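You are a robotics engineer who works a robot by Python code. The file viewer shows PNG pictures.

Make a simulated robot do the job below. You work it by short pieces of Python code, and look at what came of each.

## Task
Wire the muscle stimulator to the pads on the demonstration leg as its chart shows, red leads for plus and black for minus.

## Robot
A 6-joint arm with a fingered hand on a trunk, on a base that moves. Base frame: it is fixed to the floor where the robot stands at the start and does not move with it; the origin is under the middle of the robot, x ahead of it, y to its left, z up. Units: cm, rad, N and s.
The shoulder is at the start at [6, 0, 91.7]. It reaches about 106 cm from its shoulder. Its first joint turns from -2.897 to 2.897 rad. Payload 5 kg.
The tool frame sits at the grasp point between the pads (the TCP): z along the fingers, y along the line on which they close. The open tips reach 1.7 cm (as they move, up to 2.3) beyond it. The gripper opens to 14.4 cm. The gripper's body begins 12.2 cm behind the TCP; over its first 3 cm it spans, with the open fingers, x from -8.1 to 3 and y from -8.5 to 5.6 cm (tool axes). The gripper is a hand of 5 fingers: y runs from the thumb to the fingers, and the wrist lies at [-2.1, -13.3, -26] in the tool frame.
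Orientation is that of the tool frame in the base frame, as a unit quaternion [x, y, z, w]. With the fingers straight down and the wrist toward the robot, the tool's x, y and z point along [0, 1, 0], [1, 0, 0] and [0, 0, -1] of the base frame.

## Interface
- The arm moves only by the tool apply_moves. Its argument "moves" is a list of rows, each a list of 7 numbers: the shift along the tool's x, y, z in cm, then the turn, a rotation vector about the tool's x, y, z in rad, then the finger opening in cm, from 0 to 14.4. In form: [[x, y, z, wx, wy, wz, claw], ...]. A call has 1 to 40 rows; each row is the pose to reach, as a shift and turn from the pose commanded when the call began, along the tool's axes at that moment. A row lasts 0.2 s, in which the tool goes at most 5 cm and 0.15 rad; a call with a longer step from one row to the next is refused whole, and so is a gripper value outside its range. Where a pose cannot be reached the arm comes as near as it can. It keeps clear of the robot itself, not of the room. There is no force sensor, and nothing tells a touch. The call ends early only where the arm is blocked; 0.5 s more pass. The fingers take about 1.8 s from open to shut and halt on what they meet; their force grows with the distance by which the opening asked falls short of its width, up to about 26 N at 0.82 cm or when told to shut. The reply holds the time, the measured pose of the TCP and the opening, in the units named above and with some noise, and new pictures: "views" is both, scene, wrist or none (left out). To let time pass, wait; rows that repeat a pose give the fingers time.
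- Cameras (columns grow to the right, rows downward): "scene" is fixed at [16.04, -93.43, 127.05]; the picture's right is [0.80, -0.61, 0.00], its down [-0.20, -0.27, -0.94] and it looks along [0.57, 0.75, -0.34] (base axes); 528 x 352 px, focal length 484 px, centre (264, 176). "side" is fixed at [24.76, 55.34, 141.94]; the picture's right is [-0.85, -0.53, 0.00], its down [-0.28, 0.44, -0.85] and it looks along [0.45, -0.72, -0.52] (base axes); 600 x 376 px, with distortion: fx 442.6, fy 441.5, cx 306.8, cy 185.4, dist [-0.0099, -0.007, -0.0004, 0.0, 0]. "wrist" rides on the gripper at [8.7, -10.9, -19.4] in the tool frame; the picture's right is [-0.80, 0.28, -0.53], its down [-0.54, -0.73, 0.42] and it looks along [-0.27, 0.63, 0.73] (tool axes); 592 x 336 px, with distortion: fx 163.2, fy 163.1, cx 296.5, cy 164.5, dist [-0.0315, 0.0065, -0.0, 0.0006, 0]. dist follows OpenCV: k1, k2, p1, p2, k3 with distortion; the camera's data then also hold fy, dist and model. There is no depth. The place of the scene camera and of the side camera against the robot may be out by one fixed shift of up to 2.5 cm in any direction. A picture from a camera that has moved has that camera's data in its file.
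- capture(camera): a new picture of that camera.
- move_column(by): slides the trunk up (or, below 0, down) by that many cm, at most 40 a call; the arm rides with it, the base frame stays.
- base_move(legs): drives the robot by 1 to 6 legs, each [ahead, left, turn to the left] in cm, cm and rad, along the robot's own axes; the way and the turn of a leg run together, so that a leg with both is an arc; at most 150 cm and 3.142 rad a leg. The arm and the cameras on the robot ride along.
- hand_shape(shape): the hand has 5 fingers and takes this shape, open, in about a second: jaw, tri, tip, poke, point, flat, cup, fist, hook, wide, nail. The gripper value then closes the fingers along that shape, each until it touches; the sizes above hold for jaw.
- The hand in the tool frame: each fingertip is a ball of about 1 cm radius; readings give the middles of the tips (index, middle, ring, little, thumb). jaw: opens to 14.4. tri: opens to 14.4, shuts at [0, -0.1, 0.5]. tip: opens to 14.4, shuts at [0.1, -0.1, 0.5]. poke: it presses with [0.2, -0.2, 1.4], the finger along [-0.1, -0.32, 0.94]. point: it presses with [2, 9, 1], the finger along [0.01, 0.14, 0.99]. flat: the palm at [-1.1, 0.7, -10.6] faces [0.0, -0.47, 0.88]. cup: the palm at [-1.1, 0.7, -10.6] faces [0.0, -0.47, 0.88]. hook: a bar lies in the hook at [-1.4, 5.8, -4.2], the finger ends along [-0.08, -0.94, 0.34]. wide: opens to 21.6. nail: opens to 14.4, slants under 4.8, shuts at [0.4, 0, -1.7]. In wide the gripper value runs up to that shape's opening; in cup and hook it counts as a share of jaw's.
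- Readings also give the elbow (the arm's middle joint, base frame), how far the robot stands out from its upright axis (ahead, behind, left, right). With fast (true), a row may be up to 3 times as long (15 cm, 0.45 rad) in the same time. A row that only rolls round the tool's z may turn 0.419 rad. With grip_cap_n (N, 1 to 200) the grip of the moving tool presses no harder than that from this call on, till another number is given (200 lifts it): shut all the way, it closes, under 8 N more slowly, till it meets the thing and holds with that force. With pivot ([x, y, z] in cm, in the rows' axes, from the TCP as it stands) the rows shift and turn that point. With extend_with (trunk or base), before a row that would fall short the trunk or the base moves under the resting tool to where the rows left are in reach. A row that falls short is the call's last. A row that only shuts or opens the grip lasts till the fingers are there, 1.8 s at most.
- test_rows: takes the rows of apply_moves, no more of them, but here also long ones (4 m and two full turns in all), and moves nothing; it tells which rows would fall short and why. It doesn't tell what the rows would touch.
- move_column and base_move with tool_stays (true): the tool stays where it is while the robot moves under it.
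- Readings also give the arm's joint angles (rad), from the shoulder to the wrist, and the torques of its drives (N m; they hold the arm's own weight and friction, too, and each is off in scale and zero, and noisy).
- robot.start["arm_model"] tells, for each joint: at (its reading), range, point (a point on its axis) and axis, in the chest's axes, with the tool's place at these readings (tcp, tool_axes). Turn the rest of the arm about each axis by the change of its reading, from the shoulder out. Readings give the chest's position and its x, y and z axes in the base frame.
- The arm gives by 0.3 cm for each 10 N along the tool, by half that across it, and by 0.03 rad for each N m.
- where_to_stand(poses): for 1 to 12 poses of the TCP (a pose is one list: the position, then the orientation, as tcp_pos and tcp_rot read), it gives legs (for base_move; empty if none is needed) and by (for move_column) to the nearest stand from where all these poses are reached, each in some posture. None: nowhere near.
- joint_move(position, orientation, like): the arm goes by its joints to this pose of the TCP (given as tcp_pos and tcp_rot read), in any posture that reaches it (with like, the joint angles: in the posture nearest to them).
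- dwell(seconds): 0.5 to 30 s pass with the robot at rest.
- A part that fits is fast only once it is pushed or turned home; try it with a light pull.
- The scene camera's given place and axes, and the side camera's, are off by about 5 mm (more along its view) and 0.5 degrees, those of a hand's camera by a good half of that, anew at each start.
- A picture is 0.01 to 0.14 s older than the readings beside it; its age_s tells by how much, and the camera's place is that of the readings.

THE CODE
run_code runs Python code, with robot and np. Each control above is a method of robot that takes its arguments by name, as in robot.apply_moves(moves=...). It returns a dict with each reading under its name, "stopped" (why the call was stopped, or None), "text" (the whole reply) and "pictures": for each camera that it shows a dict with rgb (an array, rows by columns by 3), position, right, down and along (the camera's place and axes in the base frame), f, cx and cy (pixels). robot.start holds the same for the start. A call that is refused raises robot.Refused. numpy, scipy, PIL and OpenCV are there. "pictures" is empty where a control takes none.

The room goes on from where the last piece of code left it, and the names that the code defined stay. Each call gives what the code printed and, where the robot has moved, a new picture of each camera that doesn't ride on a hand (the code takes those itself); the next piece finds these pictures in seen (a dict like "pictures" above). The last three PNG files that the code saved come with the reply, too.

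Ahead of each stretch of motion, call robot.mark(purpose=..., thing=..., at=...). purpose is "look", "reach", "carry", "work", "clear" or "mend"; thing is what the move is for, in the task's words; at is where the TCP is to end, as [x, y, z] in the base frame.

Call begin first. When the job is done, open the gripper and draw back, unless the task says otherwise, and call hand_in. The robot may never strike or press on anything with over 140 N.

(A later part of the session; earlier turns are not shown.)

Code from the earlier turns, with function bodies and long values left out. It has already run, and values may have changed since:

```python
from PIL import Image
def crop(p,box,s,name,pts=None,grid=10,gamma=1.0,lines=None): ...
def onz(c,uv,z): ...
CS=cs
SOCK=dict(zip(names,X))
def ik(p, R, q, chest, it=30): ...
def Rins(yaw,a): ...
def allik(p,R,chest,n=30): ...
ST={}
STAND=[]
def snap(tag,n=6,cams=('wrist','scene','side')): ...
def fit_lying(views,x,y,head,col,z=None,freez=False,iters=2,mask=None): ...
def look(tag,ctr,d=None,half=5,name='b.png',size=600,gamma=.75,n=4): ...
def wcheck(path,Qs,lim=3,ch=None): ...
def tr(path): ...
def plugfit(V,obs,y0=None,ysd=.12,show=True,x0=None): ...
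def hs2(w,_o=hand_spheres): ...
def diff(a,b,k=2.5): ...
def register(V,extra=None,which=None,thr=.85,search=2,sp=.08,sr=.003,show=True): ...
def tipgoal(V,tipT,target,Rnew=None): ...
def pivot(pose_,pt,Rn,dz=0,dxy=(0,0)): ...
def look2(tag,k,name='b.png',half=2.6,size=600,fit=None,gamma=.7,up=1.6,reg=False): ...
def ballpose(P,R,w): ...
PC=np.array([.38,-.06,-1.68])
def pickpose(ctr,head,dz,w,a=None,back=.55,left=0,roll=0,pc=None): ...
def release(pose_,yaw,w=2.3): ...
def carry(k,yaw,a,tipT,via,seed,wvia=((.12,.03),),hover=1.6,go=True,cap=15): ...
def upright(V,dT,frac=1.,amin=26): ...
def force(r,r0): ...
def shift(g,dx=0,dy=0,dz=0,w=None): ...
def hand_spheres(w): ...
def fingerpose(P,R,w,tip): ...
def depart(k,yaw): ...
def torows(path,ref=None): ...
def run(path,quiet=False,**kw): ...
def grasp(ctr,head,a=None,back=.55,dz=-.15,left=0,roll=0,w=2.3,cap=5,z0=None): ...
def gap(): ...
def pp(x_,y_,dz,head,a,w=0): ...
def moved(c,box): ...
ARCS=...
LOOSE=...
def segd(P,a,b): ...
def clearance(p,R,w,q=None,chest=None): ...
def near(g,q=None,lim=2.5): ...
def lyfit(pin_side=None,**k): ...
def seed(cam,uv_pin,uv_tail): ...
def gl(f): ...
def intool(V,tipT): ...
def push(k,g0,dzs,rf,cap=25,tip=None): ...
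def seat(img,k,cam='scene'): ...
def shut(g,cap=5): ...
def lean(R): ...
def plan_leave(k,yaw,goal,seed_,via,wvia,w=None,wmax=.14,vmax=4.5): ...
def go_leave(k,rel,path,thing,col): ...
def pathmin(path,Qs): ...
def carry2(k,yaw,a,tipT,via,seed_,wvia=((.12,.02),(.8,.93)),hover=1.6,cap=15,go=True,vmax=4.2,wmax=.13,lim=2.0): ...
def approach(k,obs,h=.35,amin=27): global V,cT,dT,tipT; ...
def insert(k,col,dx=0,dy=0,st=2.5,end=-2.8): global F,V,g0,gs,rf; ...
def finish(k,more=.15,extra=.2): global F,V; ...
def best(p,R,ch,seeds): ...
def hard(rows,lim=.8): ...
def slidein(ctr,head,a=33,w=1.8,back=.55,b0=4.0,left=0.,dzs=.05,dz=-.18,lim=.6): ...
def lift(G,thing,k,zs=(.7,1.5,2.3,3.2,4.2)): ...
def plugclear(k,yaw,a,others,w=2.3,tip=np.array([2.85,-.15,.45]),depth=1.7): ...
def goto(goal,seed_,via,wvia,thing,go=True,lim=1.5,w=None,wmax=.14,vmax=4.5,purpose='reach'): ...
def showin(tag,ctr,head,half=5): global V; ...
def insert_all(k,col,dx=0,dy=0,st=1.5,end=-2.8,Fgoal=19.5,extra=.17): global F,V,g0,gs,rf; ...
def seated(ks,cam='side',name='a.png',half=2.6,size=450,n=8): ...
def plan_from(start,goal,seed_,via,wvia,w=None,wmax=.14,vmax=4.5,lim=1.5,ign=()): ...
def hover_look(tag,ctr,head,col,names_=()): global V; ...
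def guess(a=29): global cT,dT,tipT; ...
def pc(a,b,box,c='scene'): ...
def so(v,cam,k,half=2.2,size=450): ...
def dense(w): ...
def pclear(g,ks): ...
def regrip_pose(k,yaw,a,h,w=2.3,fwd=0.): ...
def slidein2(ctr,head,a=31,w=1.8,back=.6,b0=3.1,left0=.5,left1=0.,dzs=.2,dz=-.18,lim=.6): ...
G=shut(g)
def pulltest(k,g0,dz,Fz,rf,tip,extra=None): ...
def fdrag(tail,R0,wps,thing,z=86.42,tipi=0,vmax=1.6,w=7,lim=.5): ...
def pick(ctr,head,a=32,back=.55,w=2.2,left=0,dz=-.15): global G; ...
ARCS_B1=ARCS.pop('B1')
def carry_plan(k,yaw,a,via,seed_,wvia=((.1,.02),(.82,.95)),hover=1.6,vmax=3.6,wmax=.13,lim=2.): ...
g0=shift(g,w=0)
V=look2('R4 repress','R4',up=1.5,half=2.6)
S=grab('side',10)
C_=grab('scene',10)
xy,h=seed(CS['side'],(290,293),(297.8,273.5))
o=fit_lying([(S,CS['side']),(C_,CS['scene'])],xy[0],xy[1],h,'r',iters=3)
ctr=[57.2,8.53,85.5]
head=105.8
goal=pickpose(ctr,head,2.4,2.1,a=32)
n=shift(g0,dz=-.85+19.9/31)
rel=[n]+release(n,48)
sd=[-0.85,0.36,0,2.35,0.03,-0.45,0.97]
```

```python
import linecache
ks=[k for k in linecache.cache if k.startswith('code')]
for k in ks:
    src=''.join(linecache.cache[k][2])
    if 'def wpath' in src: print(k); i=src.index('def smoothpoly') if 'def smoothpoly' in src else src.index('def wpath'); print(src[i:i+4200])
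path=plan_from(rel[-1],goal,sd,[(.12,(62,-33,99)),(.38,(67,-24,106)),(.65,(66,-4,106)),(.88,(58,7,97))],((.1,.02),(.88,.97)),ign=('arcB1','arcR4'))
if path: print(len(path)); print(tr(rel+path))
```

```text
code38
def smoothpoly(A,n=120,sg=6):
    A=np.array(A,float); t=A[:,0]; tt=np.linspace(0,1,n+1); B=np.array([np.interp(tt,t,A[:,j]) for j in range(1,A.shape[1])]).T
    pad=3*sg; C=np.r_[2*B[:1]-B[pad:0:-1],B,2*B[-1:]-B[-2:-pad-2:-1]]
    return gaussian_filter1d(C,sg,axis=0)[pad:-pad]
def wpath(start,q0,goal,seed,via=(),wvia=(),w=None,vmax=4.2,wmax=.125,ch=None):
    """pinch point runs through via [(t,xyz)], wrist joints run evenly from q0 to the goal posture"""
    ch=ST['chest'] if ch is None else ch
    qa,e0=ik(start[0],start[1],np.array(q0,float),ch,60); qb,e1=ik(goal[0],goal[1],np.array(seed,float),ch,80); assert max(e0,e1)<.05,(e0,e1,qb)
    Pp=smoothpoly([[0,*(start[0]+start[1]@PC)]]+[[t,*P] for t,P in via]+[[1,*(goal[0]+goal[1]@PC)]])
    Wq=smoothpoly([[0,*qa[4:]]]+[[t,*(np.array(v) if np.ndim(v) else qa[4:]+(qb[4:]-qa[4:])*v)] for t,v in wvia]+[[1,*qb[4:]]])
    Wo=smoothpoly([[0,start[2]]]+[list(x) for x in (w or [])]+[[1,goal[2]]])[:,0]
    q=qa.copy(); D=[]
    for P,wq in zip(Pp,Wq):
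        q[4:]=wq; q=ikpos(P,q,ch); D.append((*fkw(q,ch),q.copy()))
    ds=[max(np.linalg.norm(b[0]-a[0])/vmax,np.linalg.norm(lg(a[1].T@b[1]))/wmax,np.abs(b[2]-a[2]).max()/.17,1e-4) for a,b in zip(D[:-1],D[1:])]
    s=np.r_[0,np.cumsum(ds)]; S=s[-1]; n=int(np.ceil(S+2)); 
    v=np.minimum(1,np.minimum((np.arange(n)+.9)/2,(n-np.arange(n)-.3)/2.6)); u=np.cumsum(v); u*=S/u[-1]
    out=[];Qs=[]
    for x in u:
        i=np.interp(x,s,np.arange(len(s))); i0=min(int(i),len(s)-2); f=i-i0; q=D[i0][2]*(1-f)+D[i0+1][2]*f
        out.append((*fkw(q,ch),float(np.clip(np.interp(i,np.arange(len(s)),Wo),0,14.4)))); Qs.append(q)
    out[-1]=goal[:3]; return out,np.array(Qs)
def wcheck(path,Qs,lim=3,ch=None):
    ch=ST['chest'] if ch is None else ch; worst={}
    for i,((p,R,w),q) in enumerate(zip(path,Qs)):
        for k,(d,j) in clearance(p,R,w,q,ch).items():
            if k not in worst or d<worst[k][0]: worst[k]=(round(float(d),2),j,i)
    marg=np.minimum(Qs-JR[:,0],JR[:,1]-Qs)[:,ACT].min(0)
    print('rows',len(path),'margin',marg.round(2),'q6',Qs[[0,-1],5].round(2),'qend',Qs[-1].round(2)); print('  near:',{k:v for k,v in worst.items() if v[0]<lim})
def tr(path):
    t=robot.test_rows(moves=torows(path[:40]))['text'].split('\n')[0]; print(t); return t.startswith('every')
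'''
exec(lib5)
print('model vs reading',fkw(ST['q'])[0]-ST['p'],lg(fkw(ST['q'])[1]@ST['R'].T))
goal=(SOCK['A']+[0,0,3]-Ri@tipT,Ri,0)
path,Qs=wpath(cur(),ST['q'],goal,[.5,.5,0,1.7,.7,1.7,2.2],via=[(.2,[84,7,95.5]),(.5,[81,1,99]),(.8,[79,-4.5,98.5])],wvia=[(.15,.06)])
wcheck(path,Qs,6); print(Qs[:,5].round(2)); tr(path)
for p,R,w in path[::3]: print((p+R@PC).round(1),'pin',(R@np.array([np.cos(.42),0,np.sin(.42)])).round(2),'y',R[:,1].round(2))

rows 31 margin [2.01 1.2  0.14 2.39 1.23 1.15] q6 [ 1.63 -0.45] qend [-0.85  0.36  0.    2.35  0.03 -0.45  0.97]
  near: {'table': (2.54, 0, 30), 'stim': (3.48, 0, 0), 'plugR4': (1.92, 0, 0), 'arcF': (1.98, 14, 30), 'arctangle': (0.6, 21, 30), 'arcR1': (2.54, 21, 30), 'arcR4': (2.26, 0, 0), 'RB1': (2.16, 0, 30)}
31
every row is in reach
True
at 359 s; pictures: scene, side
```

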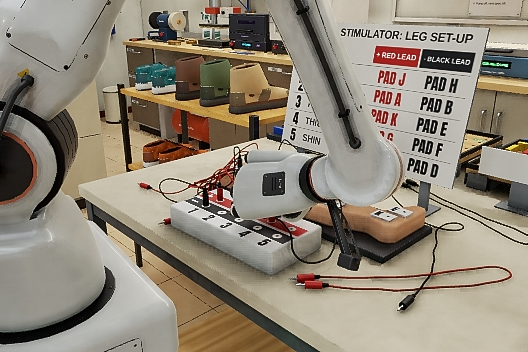

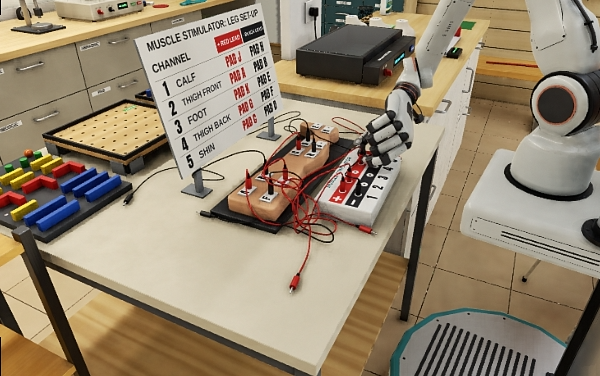

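```python
for a in (28,32,36):
    gp=pickpose(ctr,head,-.15,2.2,a=a); q,e=ik(gp[0],gp[1],np.array(sd),ST['chest'],60); print(a,q.round(2),near(gp,q,4))
S_,rad=hand_spheres(2.2); gp=pickpose(ctr,head,-.15,2.2,a=32)
for i,(s,r_) in enumerate(zip(S_,rad)): print(i,s.round(1),r_,(gp[0]+gp[1]@s).round(1))
```

```text
28 [-0.88  0.41  0.    2.32  0.2  -0.44  0.79] {'arcF': (1.0, 21), 'arctangle': (-0.3, 21), 'arcR1': (2.6, 21), 'RB1': (0.6, 6)}
32 [-0.85  0.43  0.    2.34  0.06 -0.53  0.97] {'arcA': (3.7, 21), 'arcF': (0.5, 21), 'arctangle': (-0.5, 21), 'arcR1': (2.5, 21), 'RB1': (0.6, 6)}
36 [-0.82  0.45  0.    2.35 -0.02 -0.62  1.12] {'arcA': (3.4, 21), 'arcF': (0.1, 21), 'arctangle': (-0.4, 21), 'arcR1': (2.5, 21), 'RB1': (0.6, 6)}
0 [ 0.4  2.1 -1.6] 1.0 [59.4  8.7 86.1]
1 [ 0.5  4.2 -3.2] 1.05 [61.6  8.5 87.5]
2 [ 0.7  5.  -4.4] 1.0 [62.5  8.2 88.6]
3 [ 0.9  5.7 -5.6] 1.1 [63.3  8.  89.8]
4 [ 0.9  4.4 -8. ] 1.1 [62.4  6.4 91.8]
5 [  0.8   3.  -10. ] 1.3 [61.4  4.9 93.4]
6 [ 0.3 -2.2 -1.8] 1.05 [55.3  7.3 86.2]
7 [ 0.3 -3.8 -2.6] 1.1 [53.9  6.5 86.9]
8 [ 0.3 -5.4 -3.4] 1.35 [52.5  5.6 87.6]
9 [ 0.3 -5.6 -6. ] 1.3 [52.6  4.2 89.8]
10 [ 0.3 -5.6 -8. ] 1.7 [52.9  3.2 91.5]
11 [  0.3  -5.3 -10.5] 2.4 [53.6  2.  93.6]
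12 [  0.3  -5.5 -13. ] 3.0 [53.8  0.7 95.7]
13 [-5.6 -0.5 -6.6] 1.1 [59.   0.5 87.2]
14 [-6.8  2.4 -6.8] 1.15 [62.1  0.2 86.7]
15 [-3.8 -0.2 -5.4] 1.1 [58.7  2.7 87.1]
16 [-5.   3.9 -5.6] 1.15 [63.   2.7 86.6]
17 [-4.4  1.8 -5.4] 1.0 [60.8  2.7 86.8]
18 [-1.5  0.5 -4.6] 1.1 [58.7  5.1 87.6]
19 [-2.6  5.  -5. ] 1.1 [63.4  5.3 87.4]
20 [-2.   3.  -4.6] 1.0 [61.3  5.4 87.4]
21 [ -6.   2. -10.] 1.8 [62.  -0.9 89.8]
22 [ -5.5  -1.  -13. ] 2.7 [59.4 -2.8 92.6]
23 [ -1.  -1. -13.] 3.5 [58.4  0.8 95. ]
24 [ -2.1  -6.  -16.5] 4.5 [54.3 -3.2 97.4]
25 [ -2.1 -10.  -21.5] 5.0 [ 51.2  -6.8 101.7]
26 [ -2.1 -13.3 -26. ] 6.0 [ 48.7 -10.  105.5]
27 [  8.6 -11.2 -19.9] 1.6 [ 47.4   2.4 106. ]
28 [  6.  -11.5 -20.3] 0.8 [ 47.7  -0.  104.9]
at 359 s; pictures: none, as the robot has not moved
```

```python
r=go_leave('R4',rel,path,'free red plug of pad C','red')
hover_look('RB1 hover',ctr,head,'r')
Image.fromarray(np.clip(V['wrist']['img'],0,255).astype(np.uint8)).resize((1776,1008),Image.BICUBIC).save('a.png')
```

```text
gap 4.390000000000001
t 369.1 tcp [57.26, 8.53, 87.04] err [ 0.01 -0.03 -0.04] open 2.22 q [-0.85, 0.35, 0.0, 2.35, 0.05, -0.45, 0.95] tau2 -24.2 tips [0.44, 2.08, -1.62] [0.27, -2.2, -1.81]
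wrist fit (array([57.417,  8.734, 85.509]), np.float64(107.08606999715536), np.float64(0.13434083161854377))
at 369 s; pictures: scene, side, b.png, a.png
```

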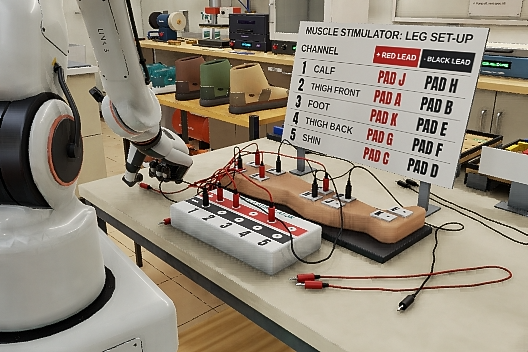

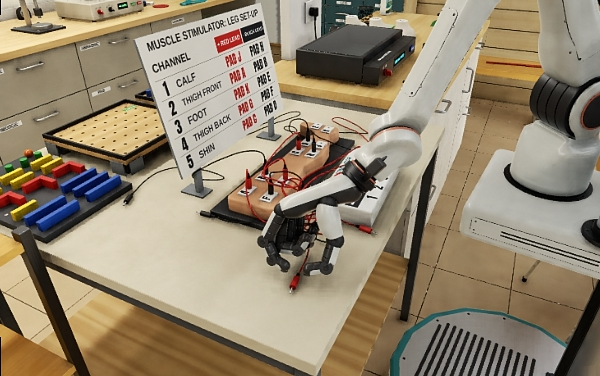

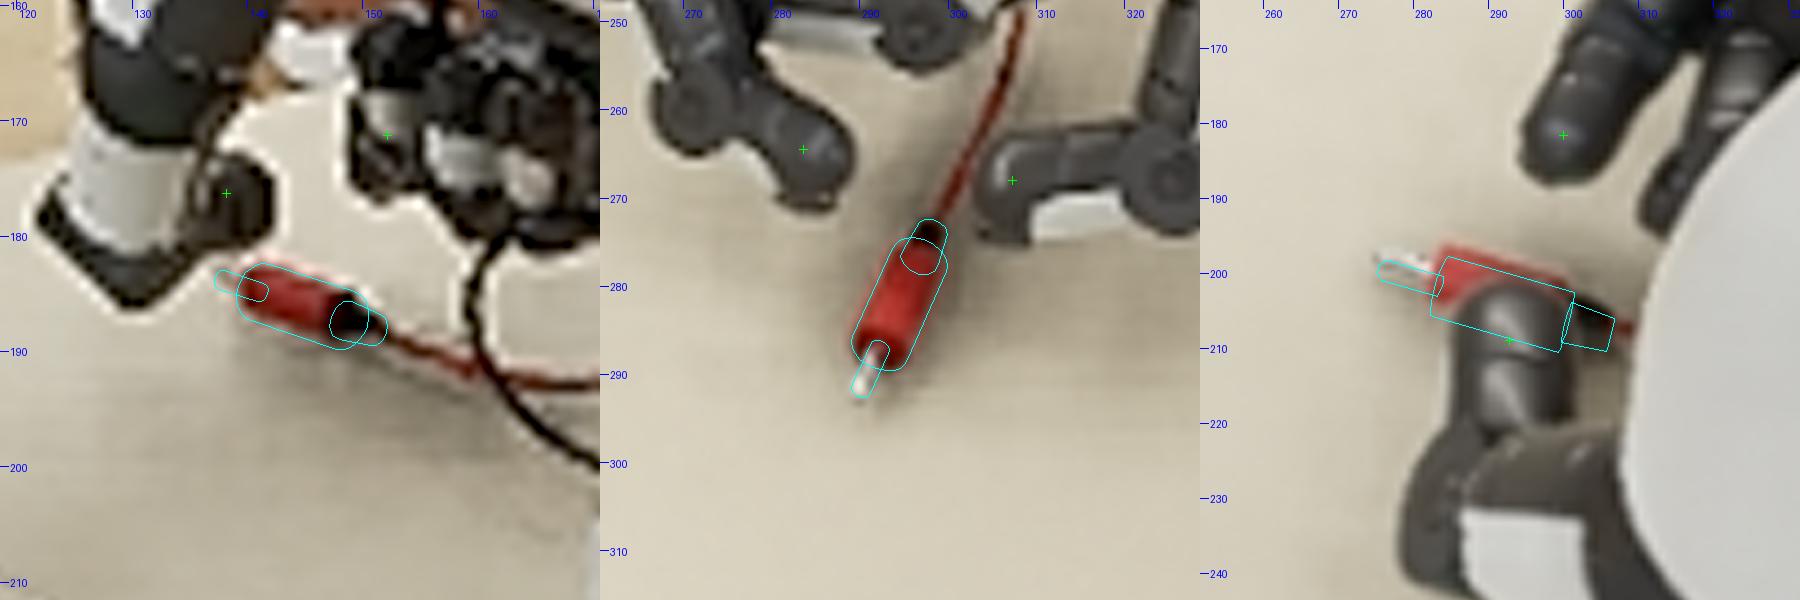

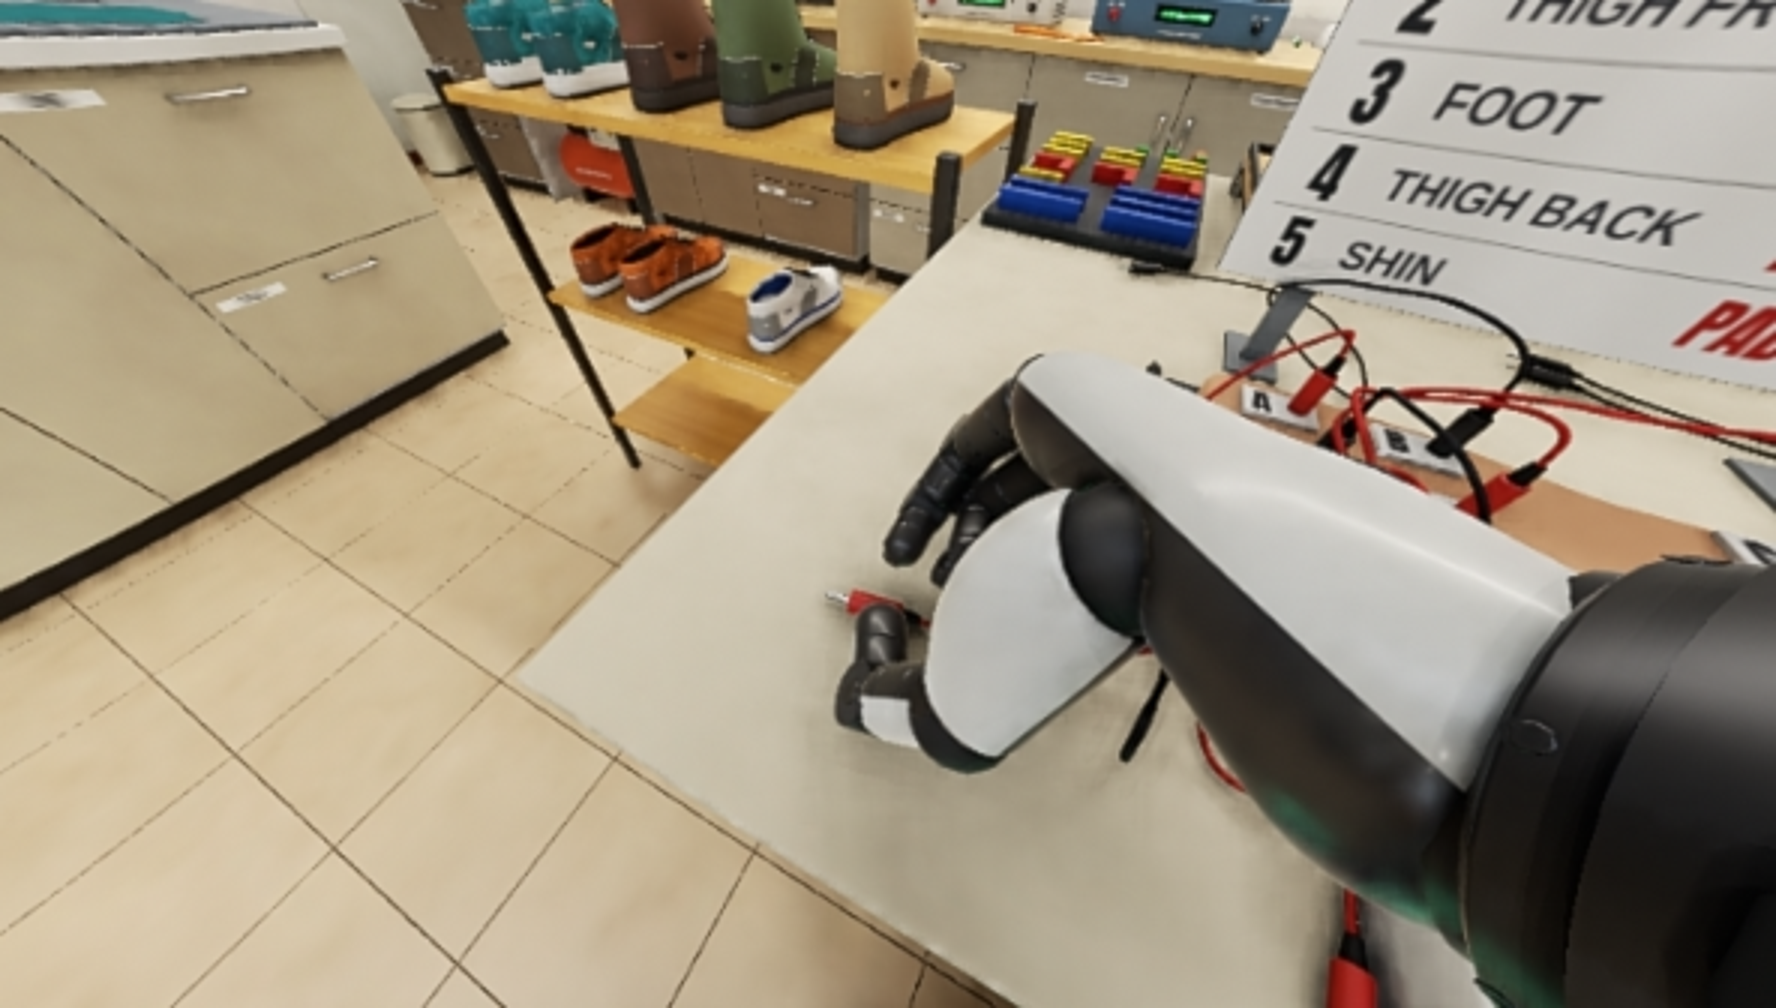

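```python
ctr=np.array([57.3,8.63,85.5]); head=106
robot.mark(purpose='reach',thing='free red plug of pad C',at=pickpose(ctr,head,-.15,2.2,a=31)[0].tolist())
ok=pick(ctr,head,a=31); print(ok)
if ok: lift(G,'red plug to socket 5 plus','R5')
V=look('RB1 lifted',ST['p']+ST['R']@PC,half=9)
```

```text
down [86.078 86.146] F [ 0.1 -0.9  4.4]
shut [86.168 86.293] F [-0.2 -0.1  2.4] gap 3.01 [ 0.53  1.31 -1.59] [ 0.4  -1.7  -1.82] 0.98
more 2.6
True
t 373.6 tcp [57.34, 8.61, 88.72] err [-0.02 -0.04 -0.  ] open 0.48 q [-0.85, 0.3, 0.0, 2.35, 0.05, -0.38, 0.91] tau2 -22.6 tips [0.49, 1.2, -1.64] [0.36, -1.49, -1.79]
gap 2.69
at 374 s; pictures: scene, side, b.png
```

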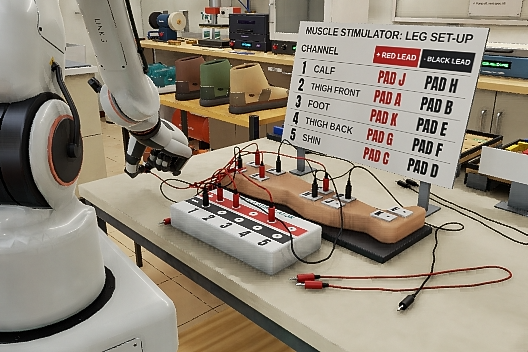

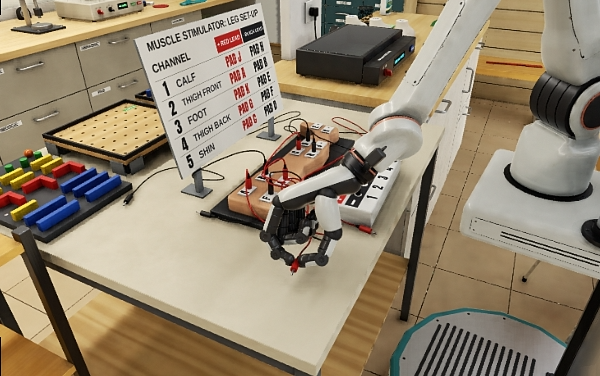

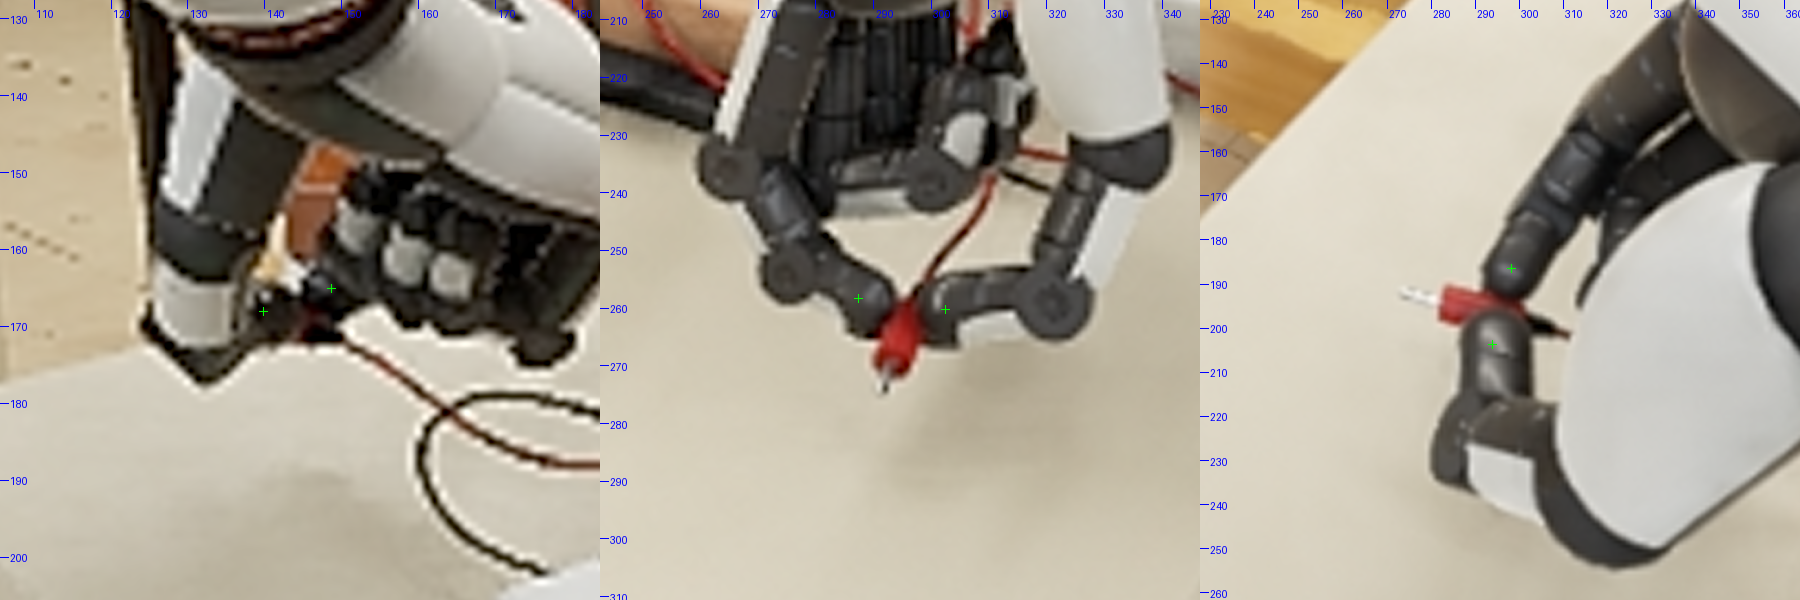

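```python
LOOSE.pop('RB1'); guess(27); ARCS_B1=ARCS.pop('B1')
path=carry_plan('R5',52,30,[(.15,(59,7,98.5)),(.42,(66,-4,105)),(.68,(68,-20,103.5)),(.9,(65.5,-33.5,97.5))],[0.52,0.46,0,2.15,0.33,1.8,1.8])
if path:
    n=int(len(path)*.62); print(n,path[n-1][0]); r=run(path[:n],grip_cap_n=15); print(gap())
    V=snap('RB1 mid',4); crop(V['side'],(170,70,410,275),5,'a.png',gamma=.85,grid=20); crop(V['scene'],(130,90,330,240),6,'b.png',gamma=.85,grid=20)
```

```text
rows 33 margin [2.02 1.41 0.2  2.54 1.06 1.2 ] q6 [-0.36  1.8 ] qend [0.52 0.47 0.   2.12 0.32 1.8  1.8 ]
  near: {'stim': (3.71, 0, 32), 'plugR4': (2.57, 0, 30), 'arcF': (3.2, 14, 0), 'arctangle': (2.01, 14, 0), 'arcR1': (3.67, 14, 0), 'arcR4': (2.2, 0, 28)}
at depth {'stim': (0.5, 0), 'plugR4': (2.1, 0)}
would fall short: row 6 (row 6: the arm can't take that pose from this posture; short by 1.7 cm and 0.122 rad; another posture of the arm reaches the last pose; with extend_with the robot looks for a place from which the rows are in reach)
at 374 s; pictures: scene, side
```

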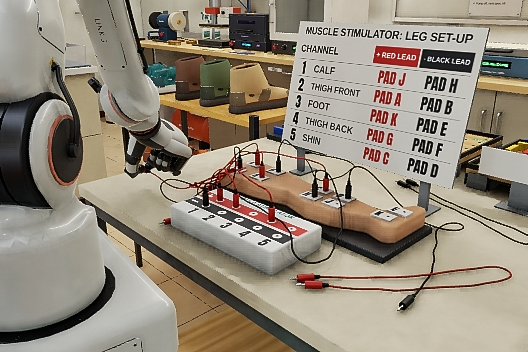

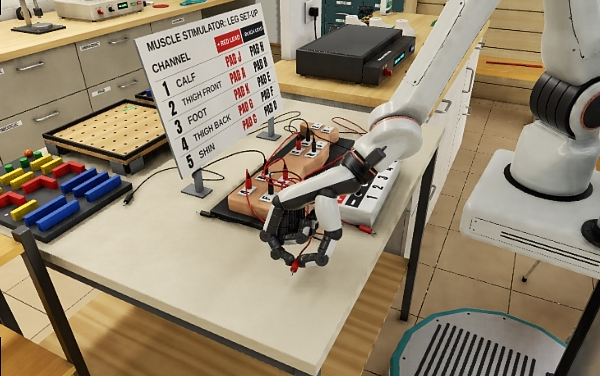

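```python
path=carry_plan('R5',52,30,[(.15,(59,7,98.5)),(.42,(67,-4,105)),(.68,(69,-20,103.5)),(.9,(65.5,-33.5,97.5))],[0.52,0.46,0,2.15,-1.7,-1.8,-.22])
if path:
    n=int(len(path)*.62); print(n,path[n-1][0]); r=run(path[:n],grip_cap_n=15); print(gap())
    V=snap('RB1 mid',4); crop(V['side'],(170,70,410,275),5,'a.png',gamma=.85,grid=20); crop(V['scene'],(130,90,330,240),6,'b.png',gamma=.85,grid=20)
```

```text
rows 25 margin [2.02 1.49 0.09 1.17 1.06 2.08] q6 [-0.39 -1.8 ] qend [ 0.52  0.47  0.    2.12 -1.7  -1.8  -0.22]
  near: {'stim': (3.71, 0, 24), 'plugR4': (2.61, 0, 23), 'arcF': (3.38, 14, 0), 'arctangle': (2.29, 14, 0), 'arcR1': (3.74, 14, 0), 'arcR4': (2.43, 0, 21)}
at depth {'stim': (0.5, 0), 'plugR4': (2.1, 0)}
every row is in reach
15 [ 69.334 -11.296 103.437]
t 377.1 tcp [69.2, -11.3, 103.39] err [-0.13 -0.   -0.05] open 0.2 q [-0.09, 0.04, 0.0, 2.46, -1.01, -1.24, 0.23] tau2 -17.5 tips [0.48, 1.02, -1.54] [0.35, -1.49, -1.86]
2.51
at 377 s; pictures: scene, side, a.png, b.png
```

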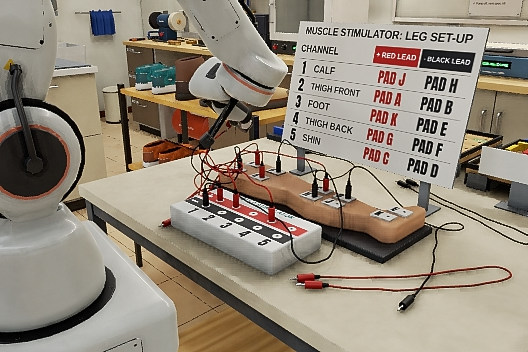

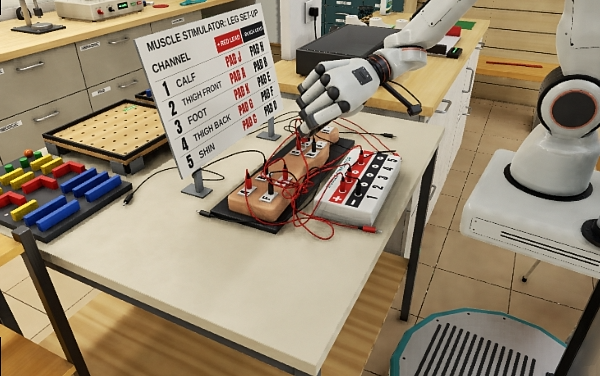

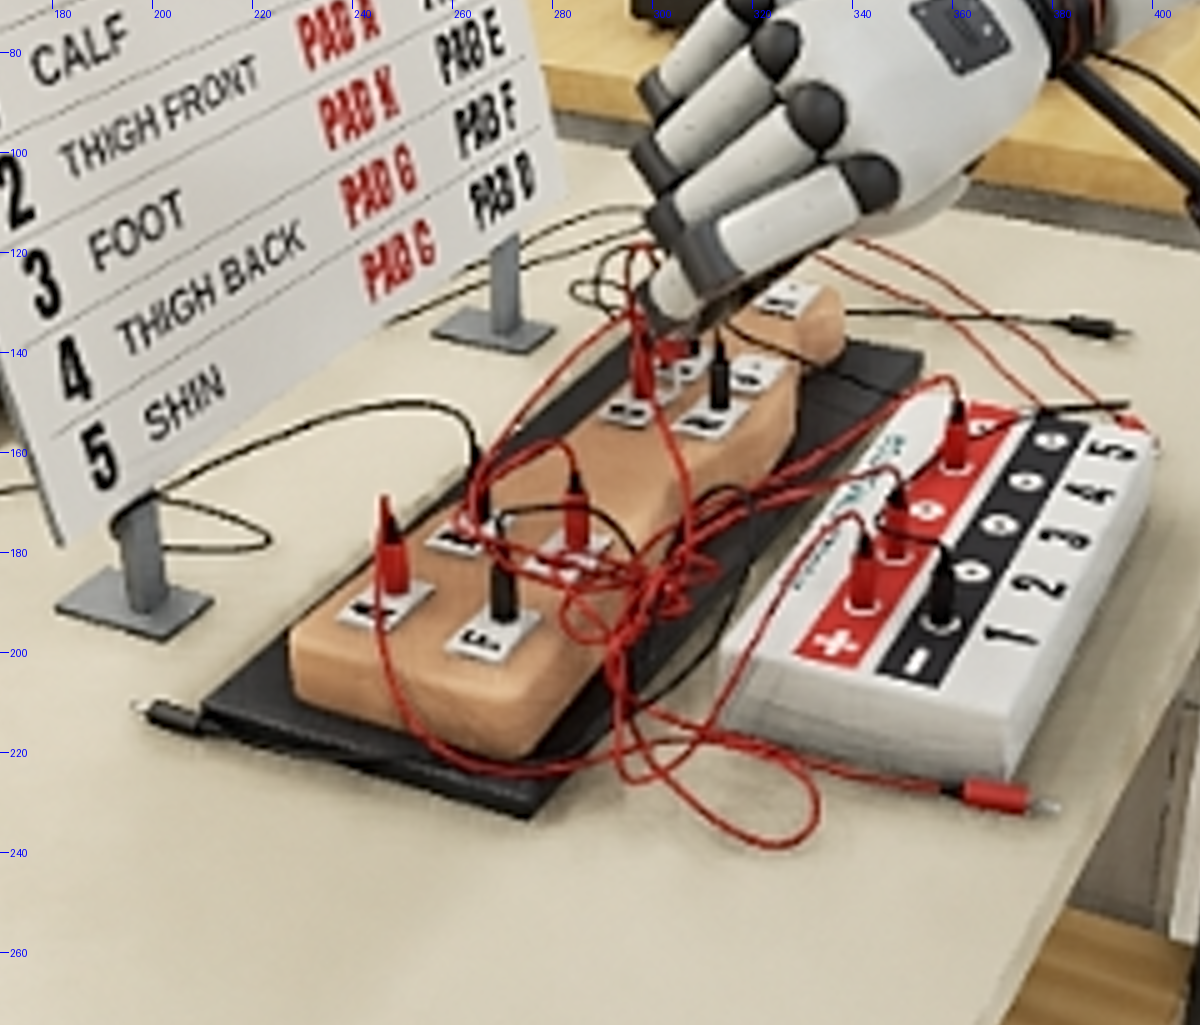

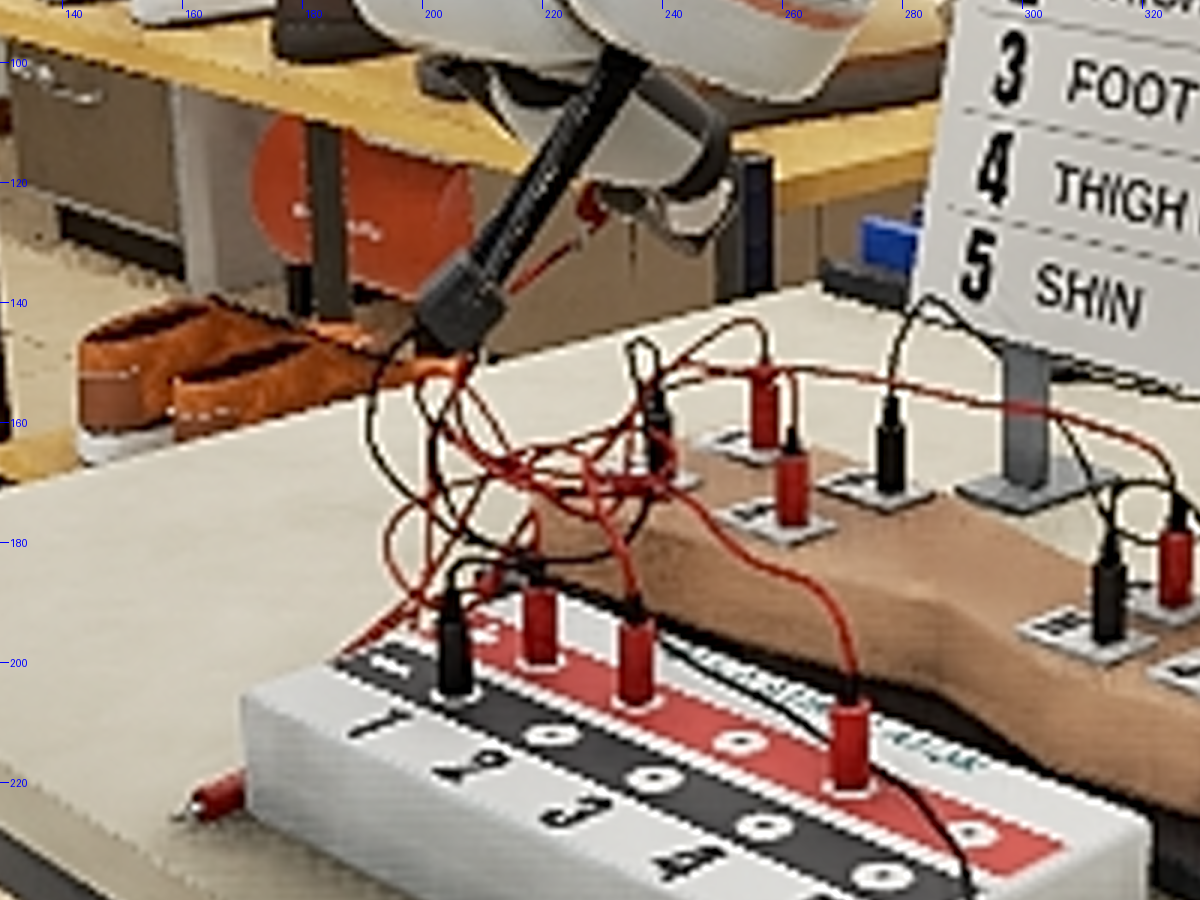

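```python
pts=np.array([onz(CS['scene'],np.array(u,float),85.05) for u in [(318,277),(380,278),(430,274),(480,268),(503,266),(513,272),(503,282),(470,286),(420,288),(370,288),(326,285)]])
print('len',np.linalg.norm(np.diff(pts,axis=0),axis=1).sum())
m=n+4; print(path[m-1][0]); r=run(path[n:m],grip_cap_n=15); print(gap())
V=snap('RB1 mid2',4); crop(V['side'],(170,70,410,275),5,'a.png',gamma=.85,grid=20); crop(V['scene'],(130,90,330,240),6,'b.png',gamma=.85,grid=20)
Image.fromarray(np.clip(V['wrist']['img'],0,255).astype(np.uint8)).resize((1776,1008),Image.BICUBIC).save('c.png')
```

```text
len 64.6175207383813
[ 69.543 -20.987 101.88 ]
t 378.5 tcp [69.44, -21.08, 101.99] err [-0.1  -0.09  0.11] open 0.15 q [0.2, 0.15, 0.0, 2.33, -1.37, -1.53, -0.01] tau2 -19.2 tips [0.48, 1.02, -1.54] [0.37, -1.48, -1.66]
2.5
at 378 s; pictures: scene, side, a.png, b.png, c.png
```

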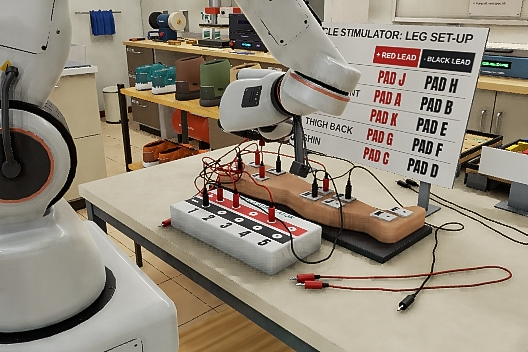

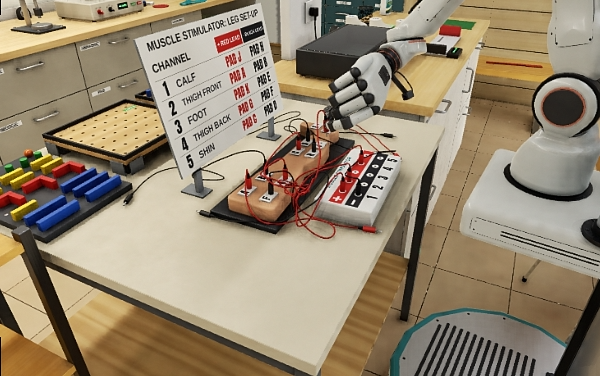

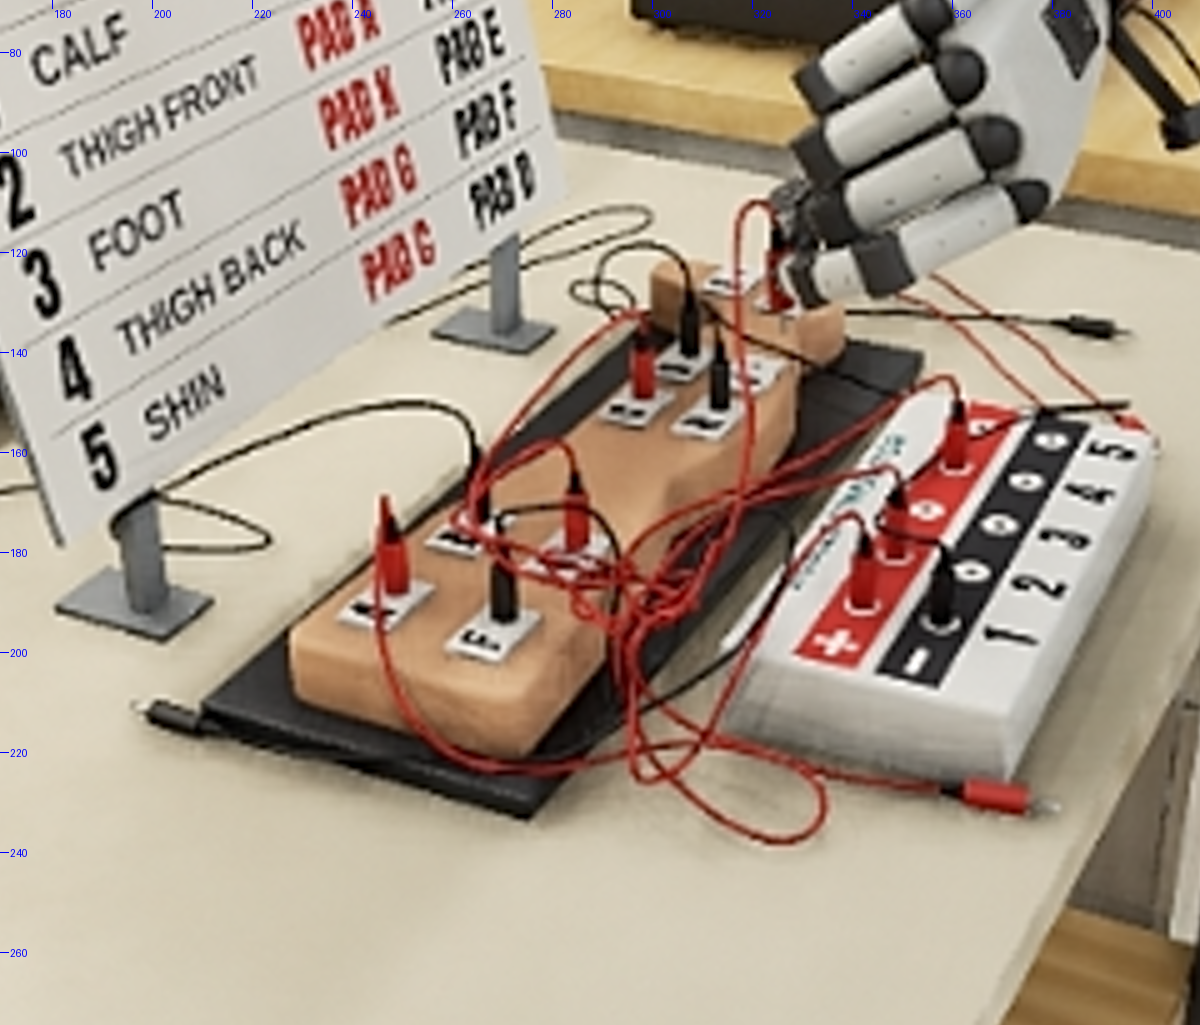

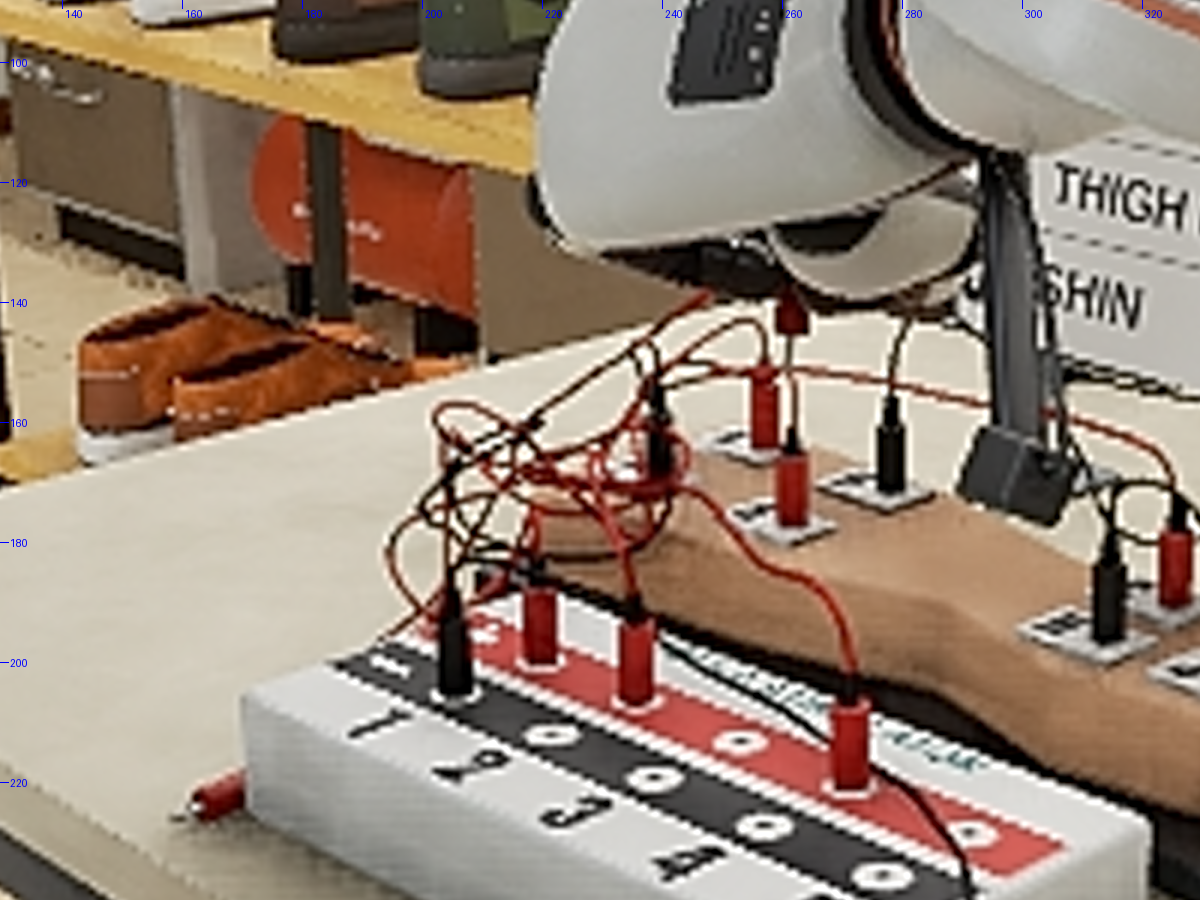

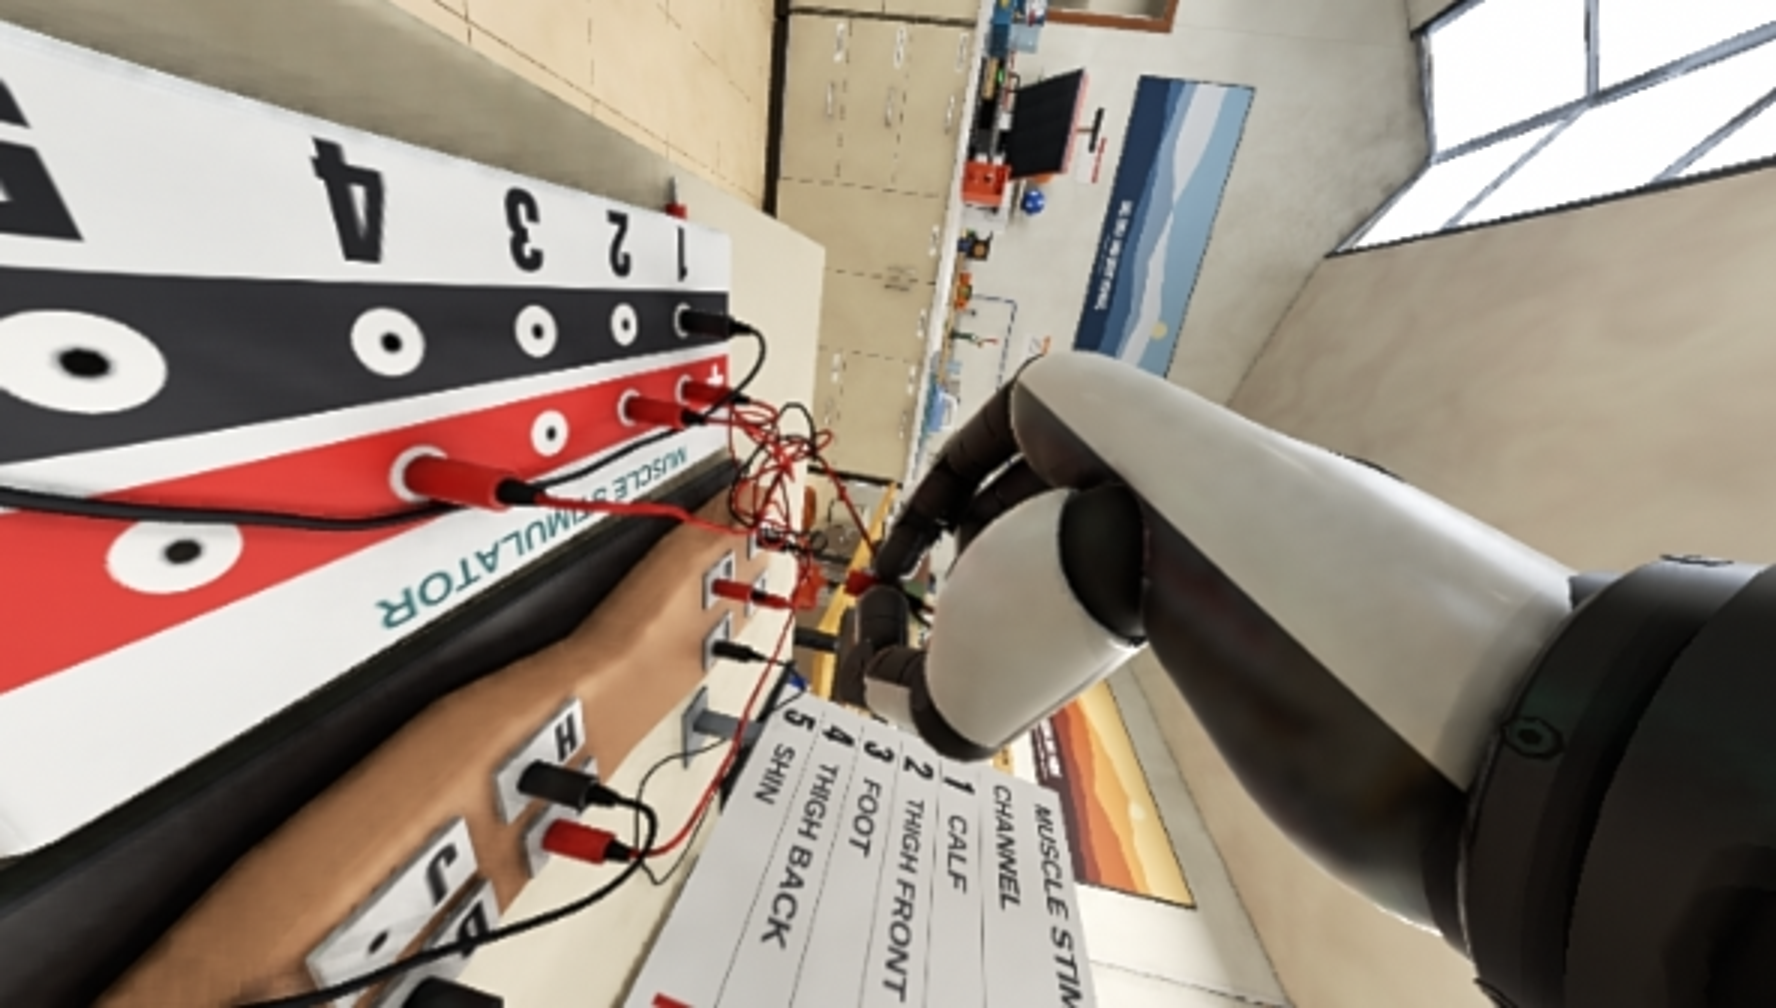

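```python
m2=m+2; print(path[m2-1][0], len(path)); r=run(path[m:m2],grip_cap_n=22); print(gap())
V=snap('RB1 mid3',4); crop(V['side'],(170,70,410,275),5,'a.png',gamma=.85,grid=20); crop(V['scene'],(130,90,330,240),6,'b.png',gamma=.85,grid=20)
crop(V['wrist'],(180,100,340,240),7,'c.png',gamma=.85,grid=20)
```

```text
[ 68.031 -26.586  99.494] 25
t 379.5 tcp [67.86, -26.71, 99.57] err [-0.17 -0.12  0.08] open 0.15 q [0.33, 0.26, 0.0, 2.23, -1.56, -1.68, -0.13] tau2 -20.9 tips [0.48, 1.02, -1.54] [0.37, -1.48, -1.66]
2.5
at 380 s; pictures: scene, side, a.png, b.png, c.png
```

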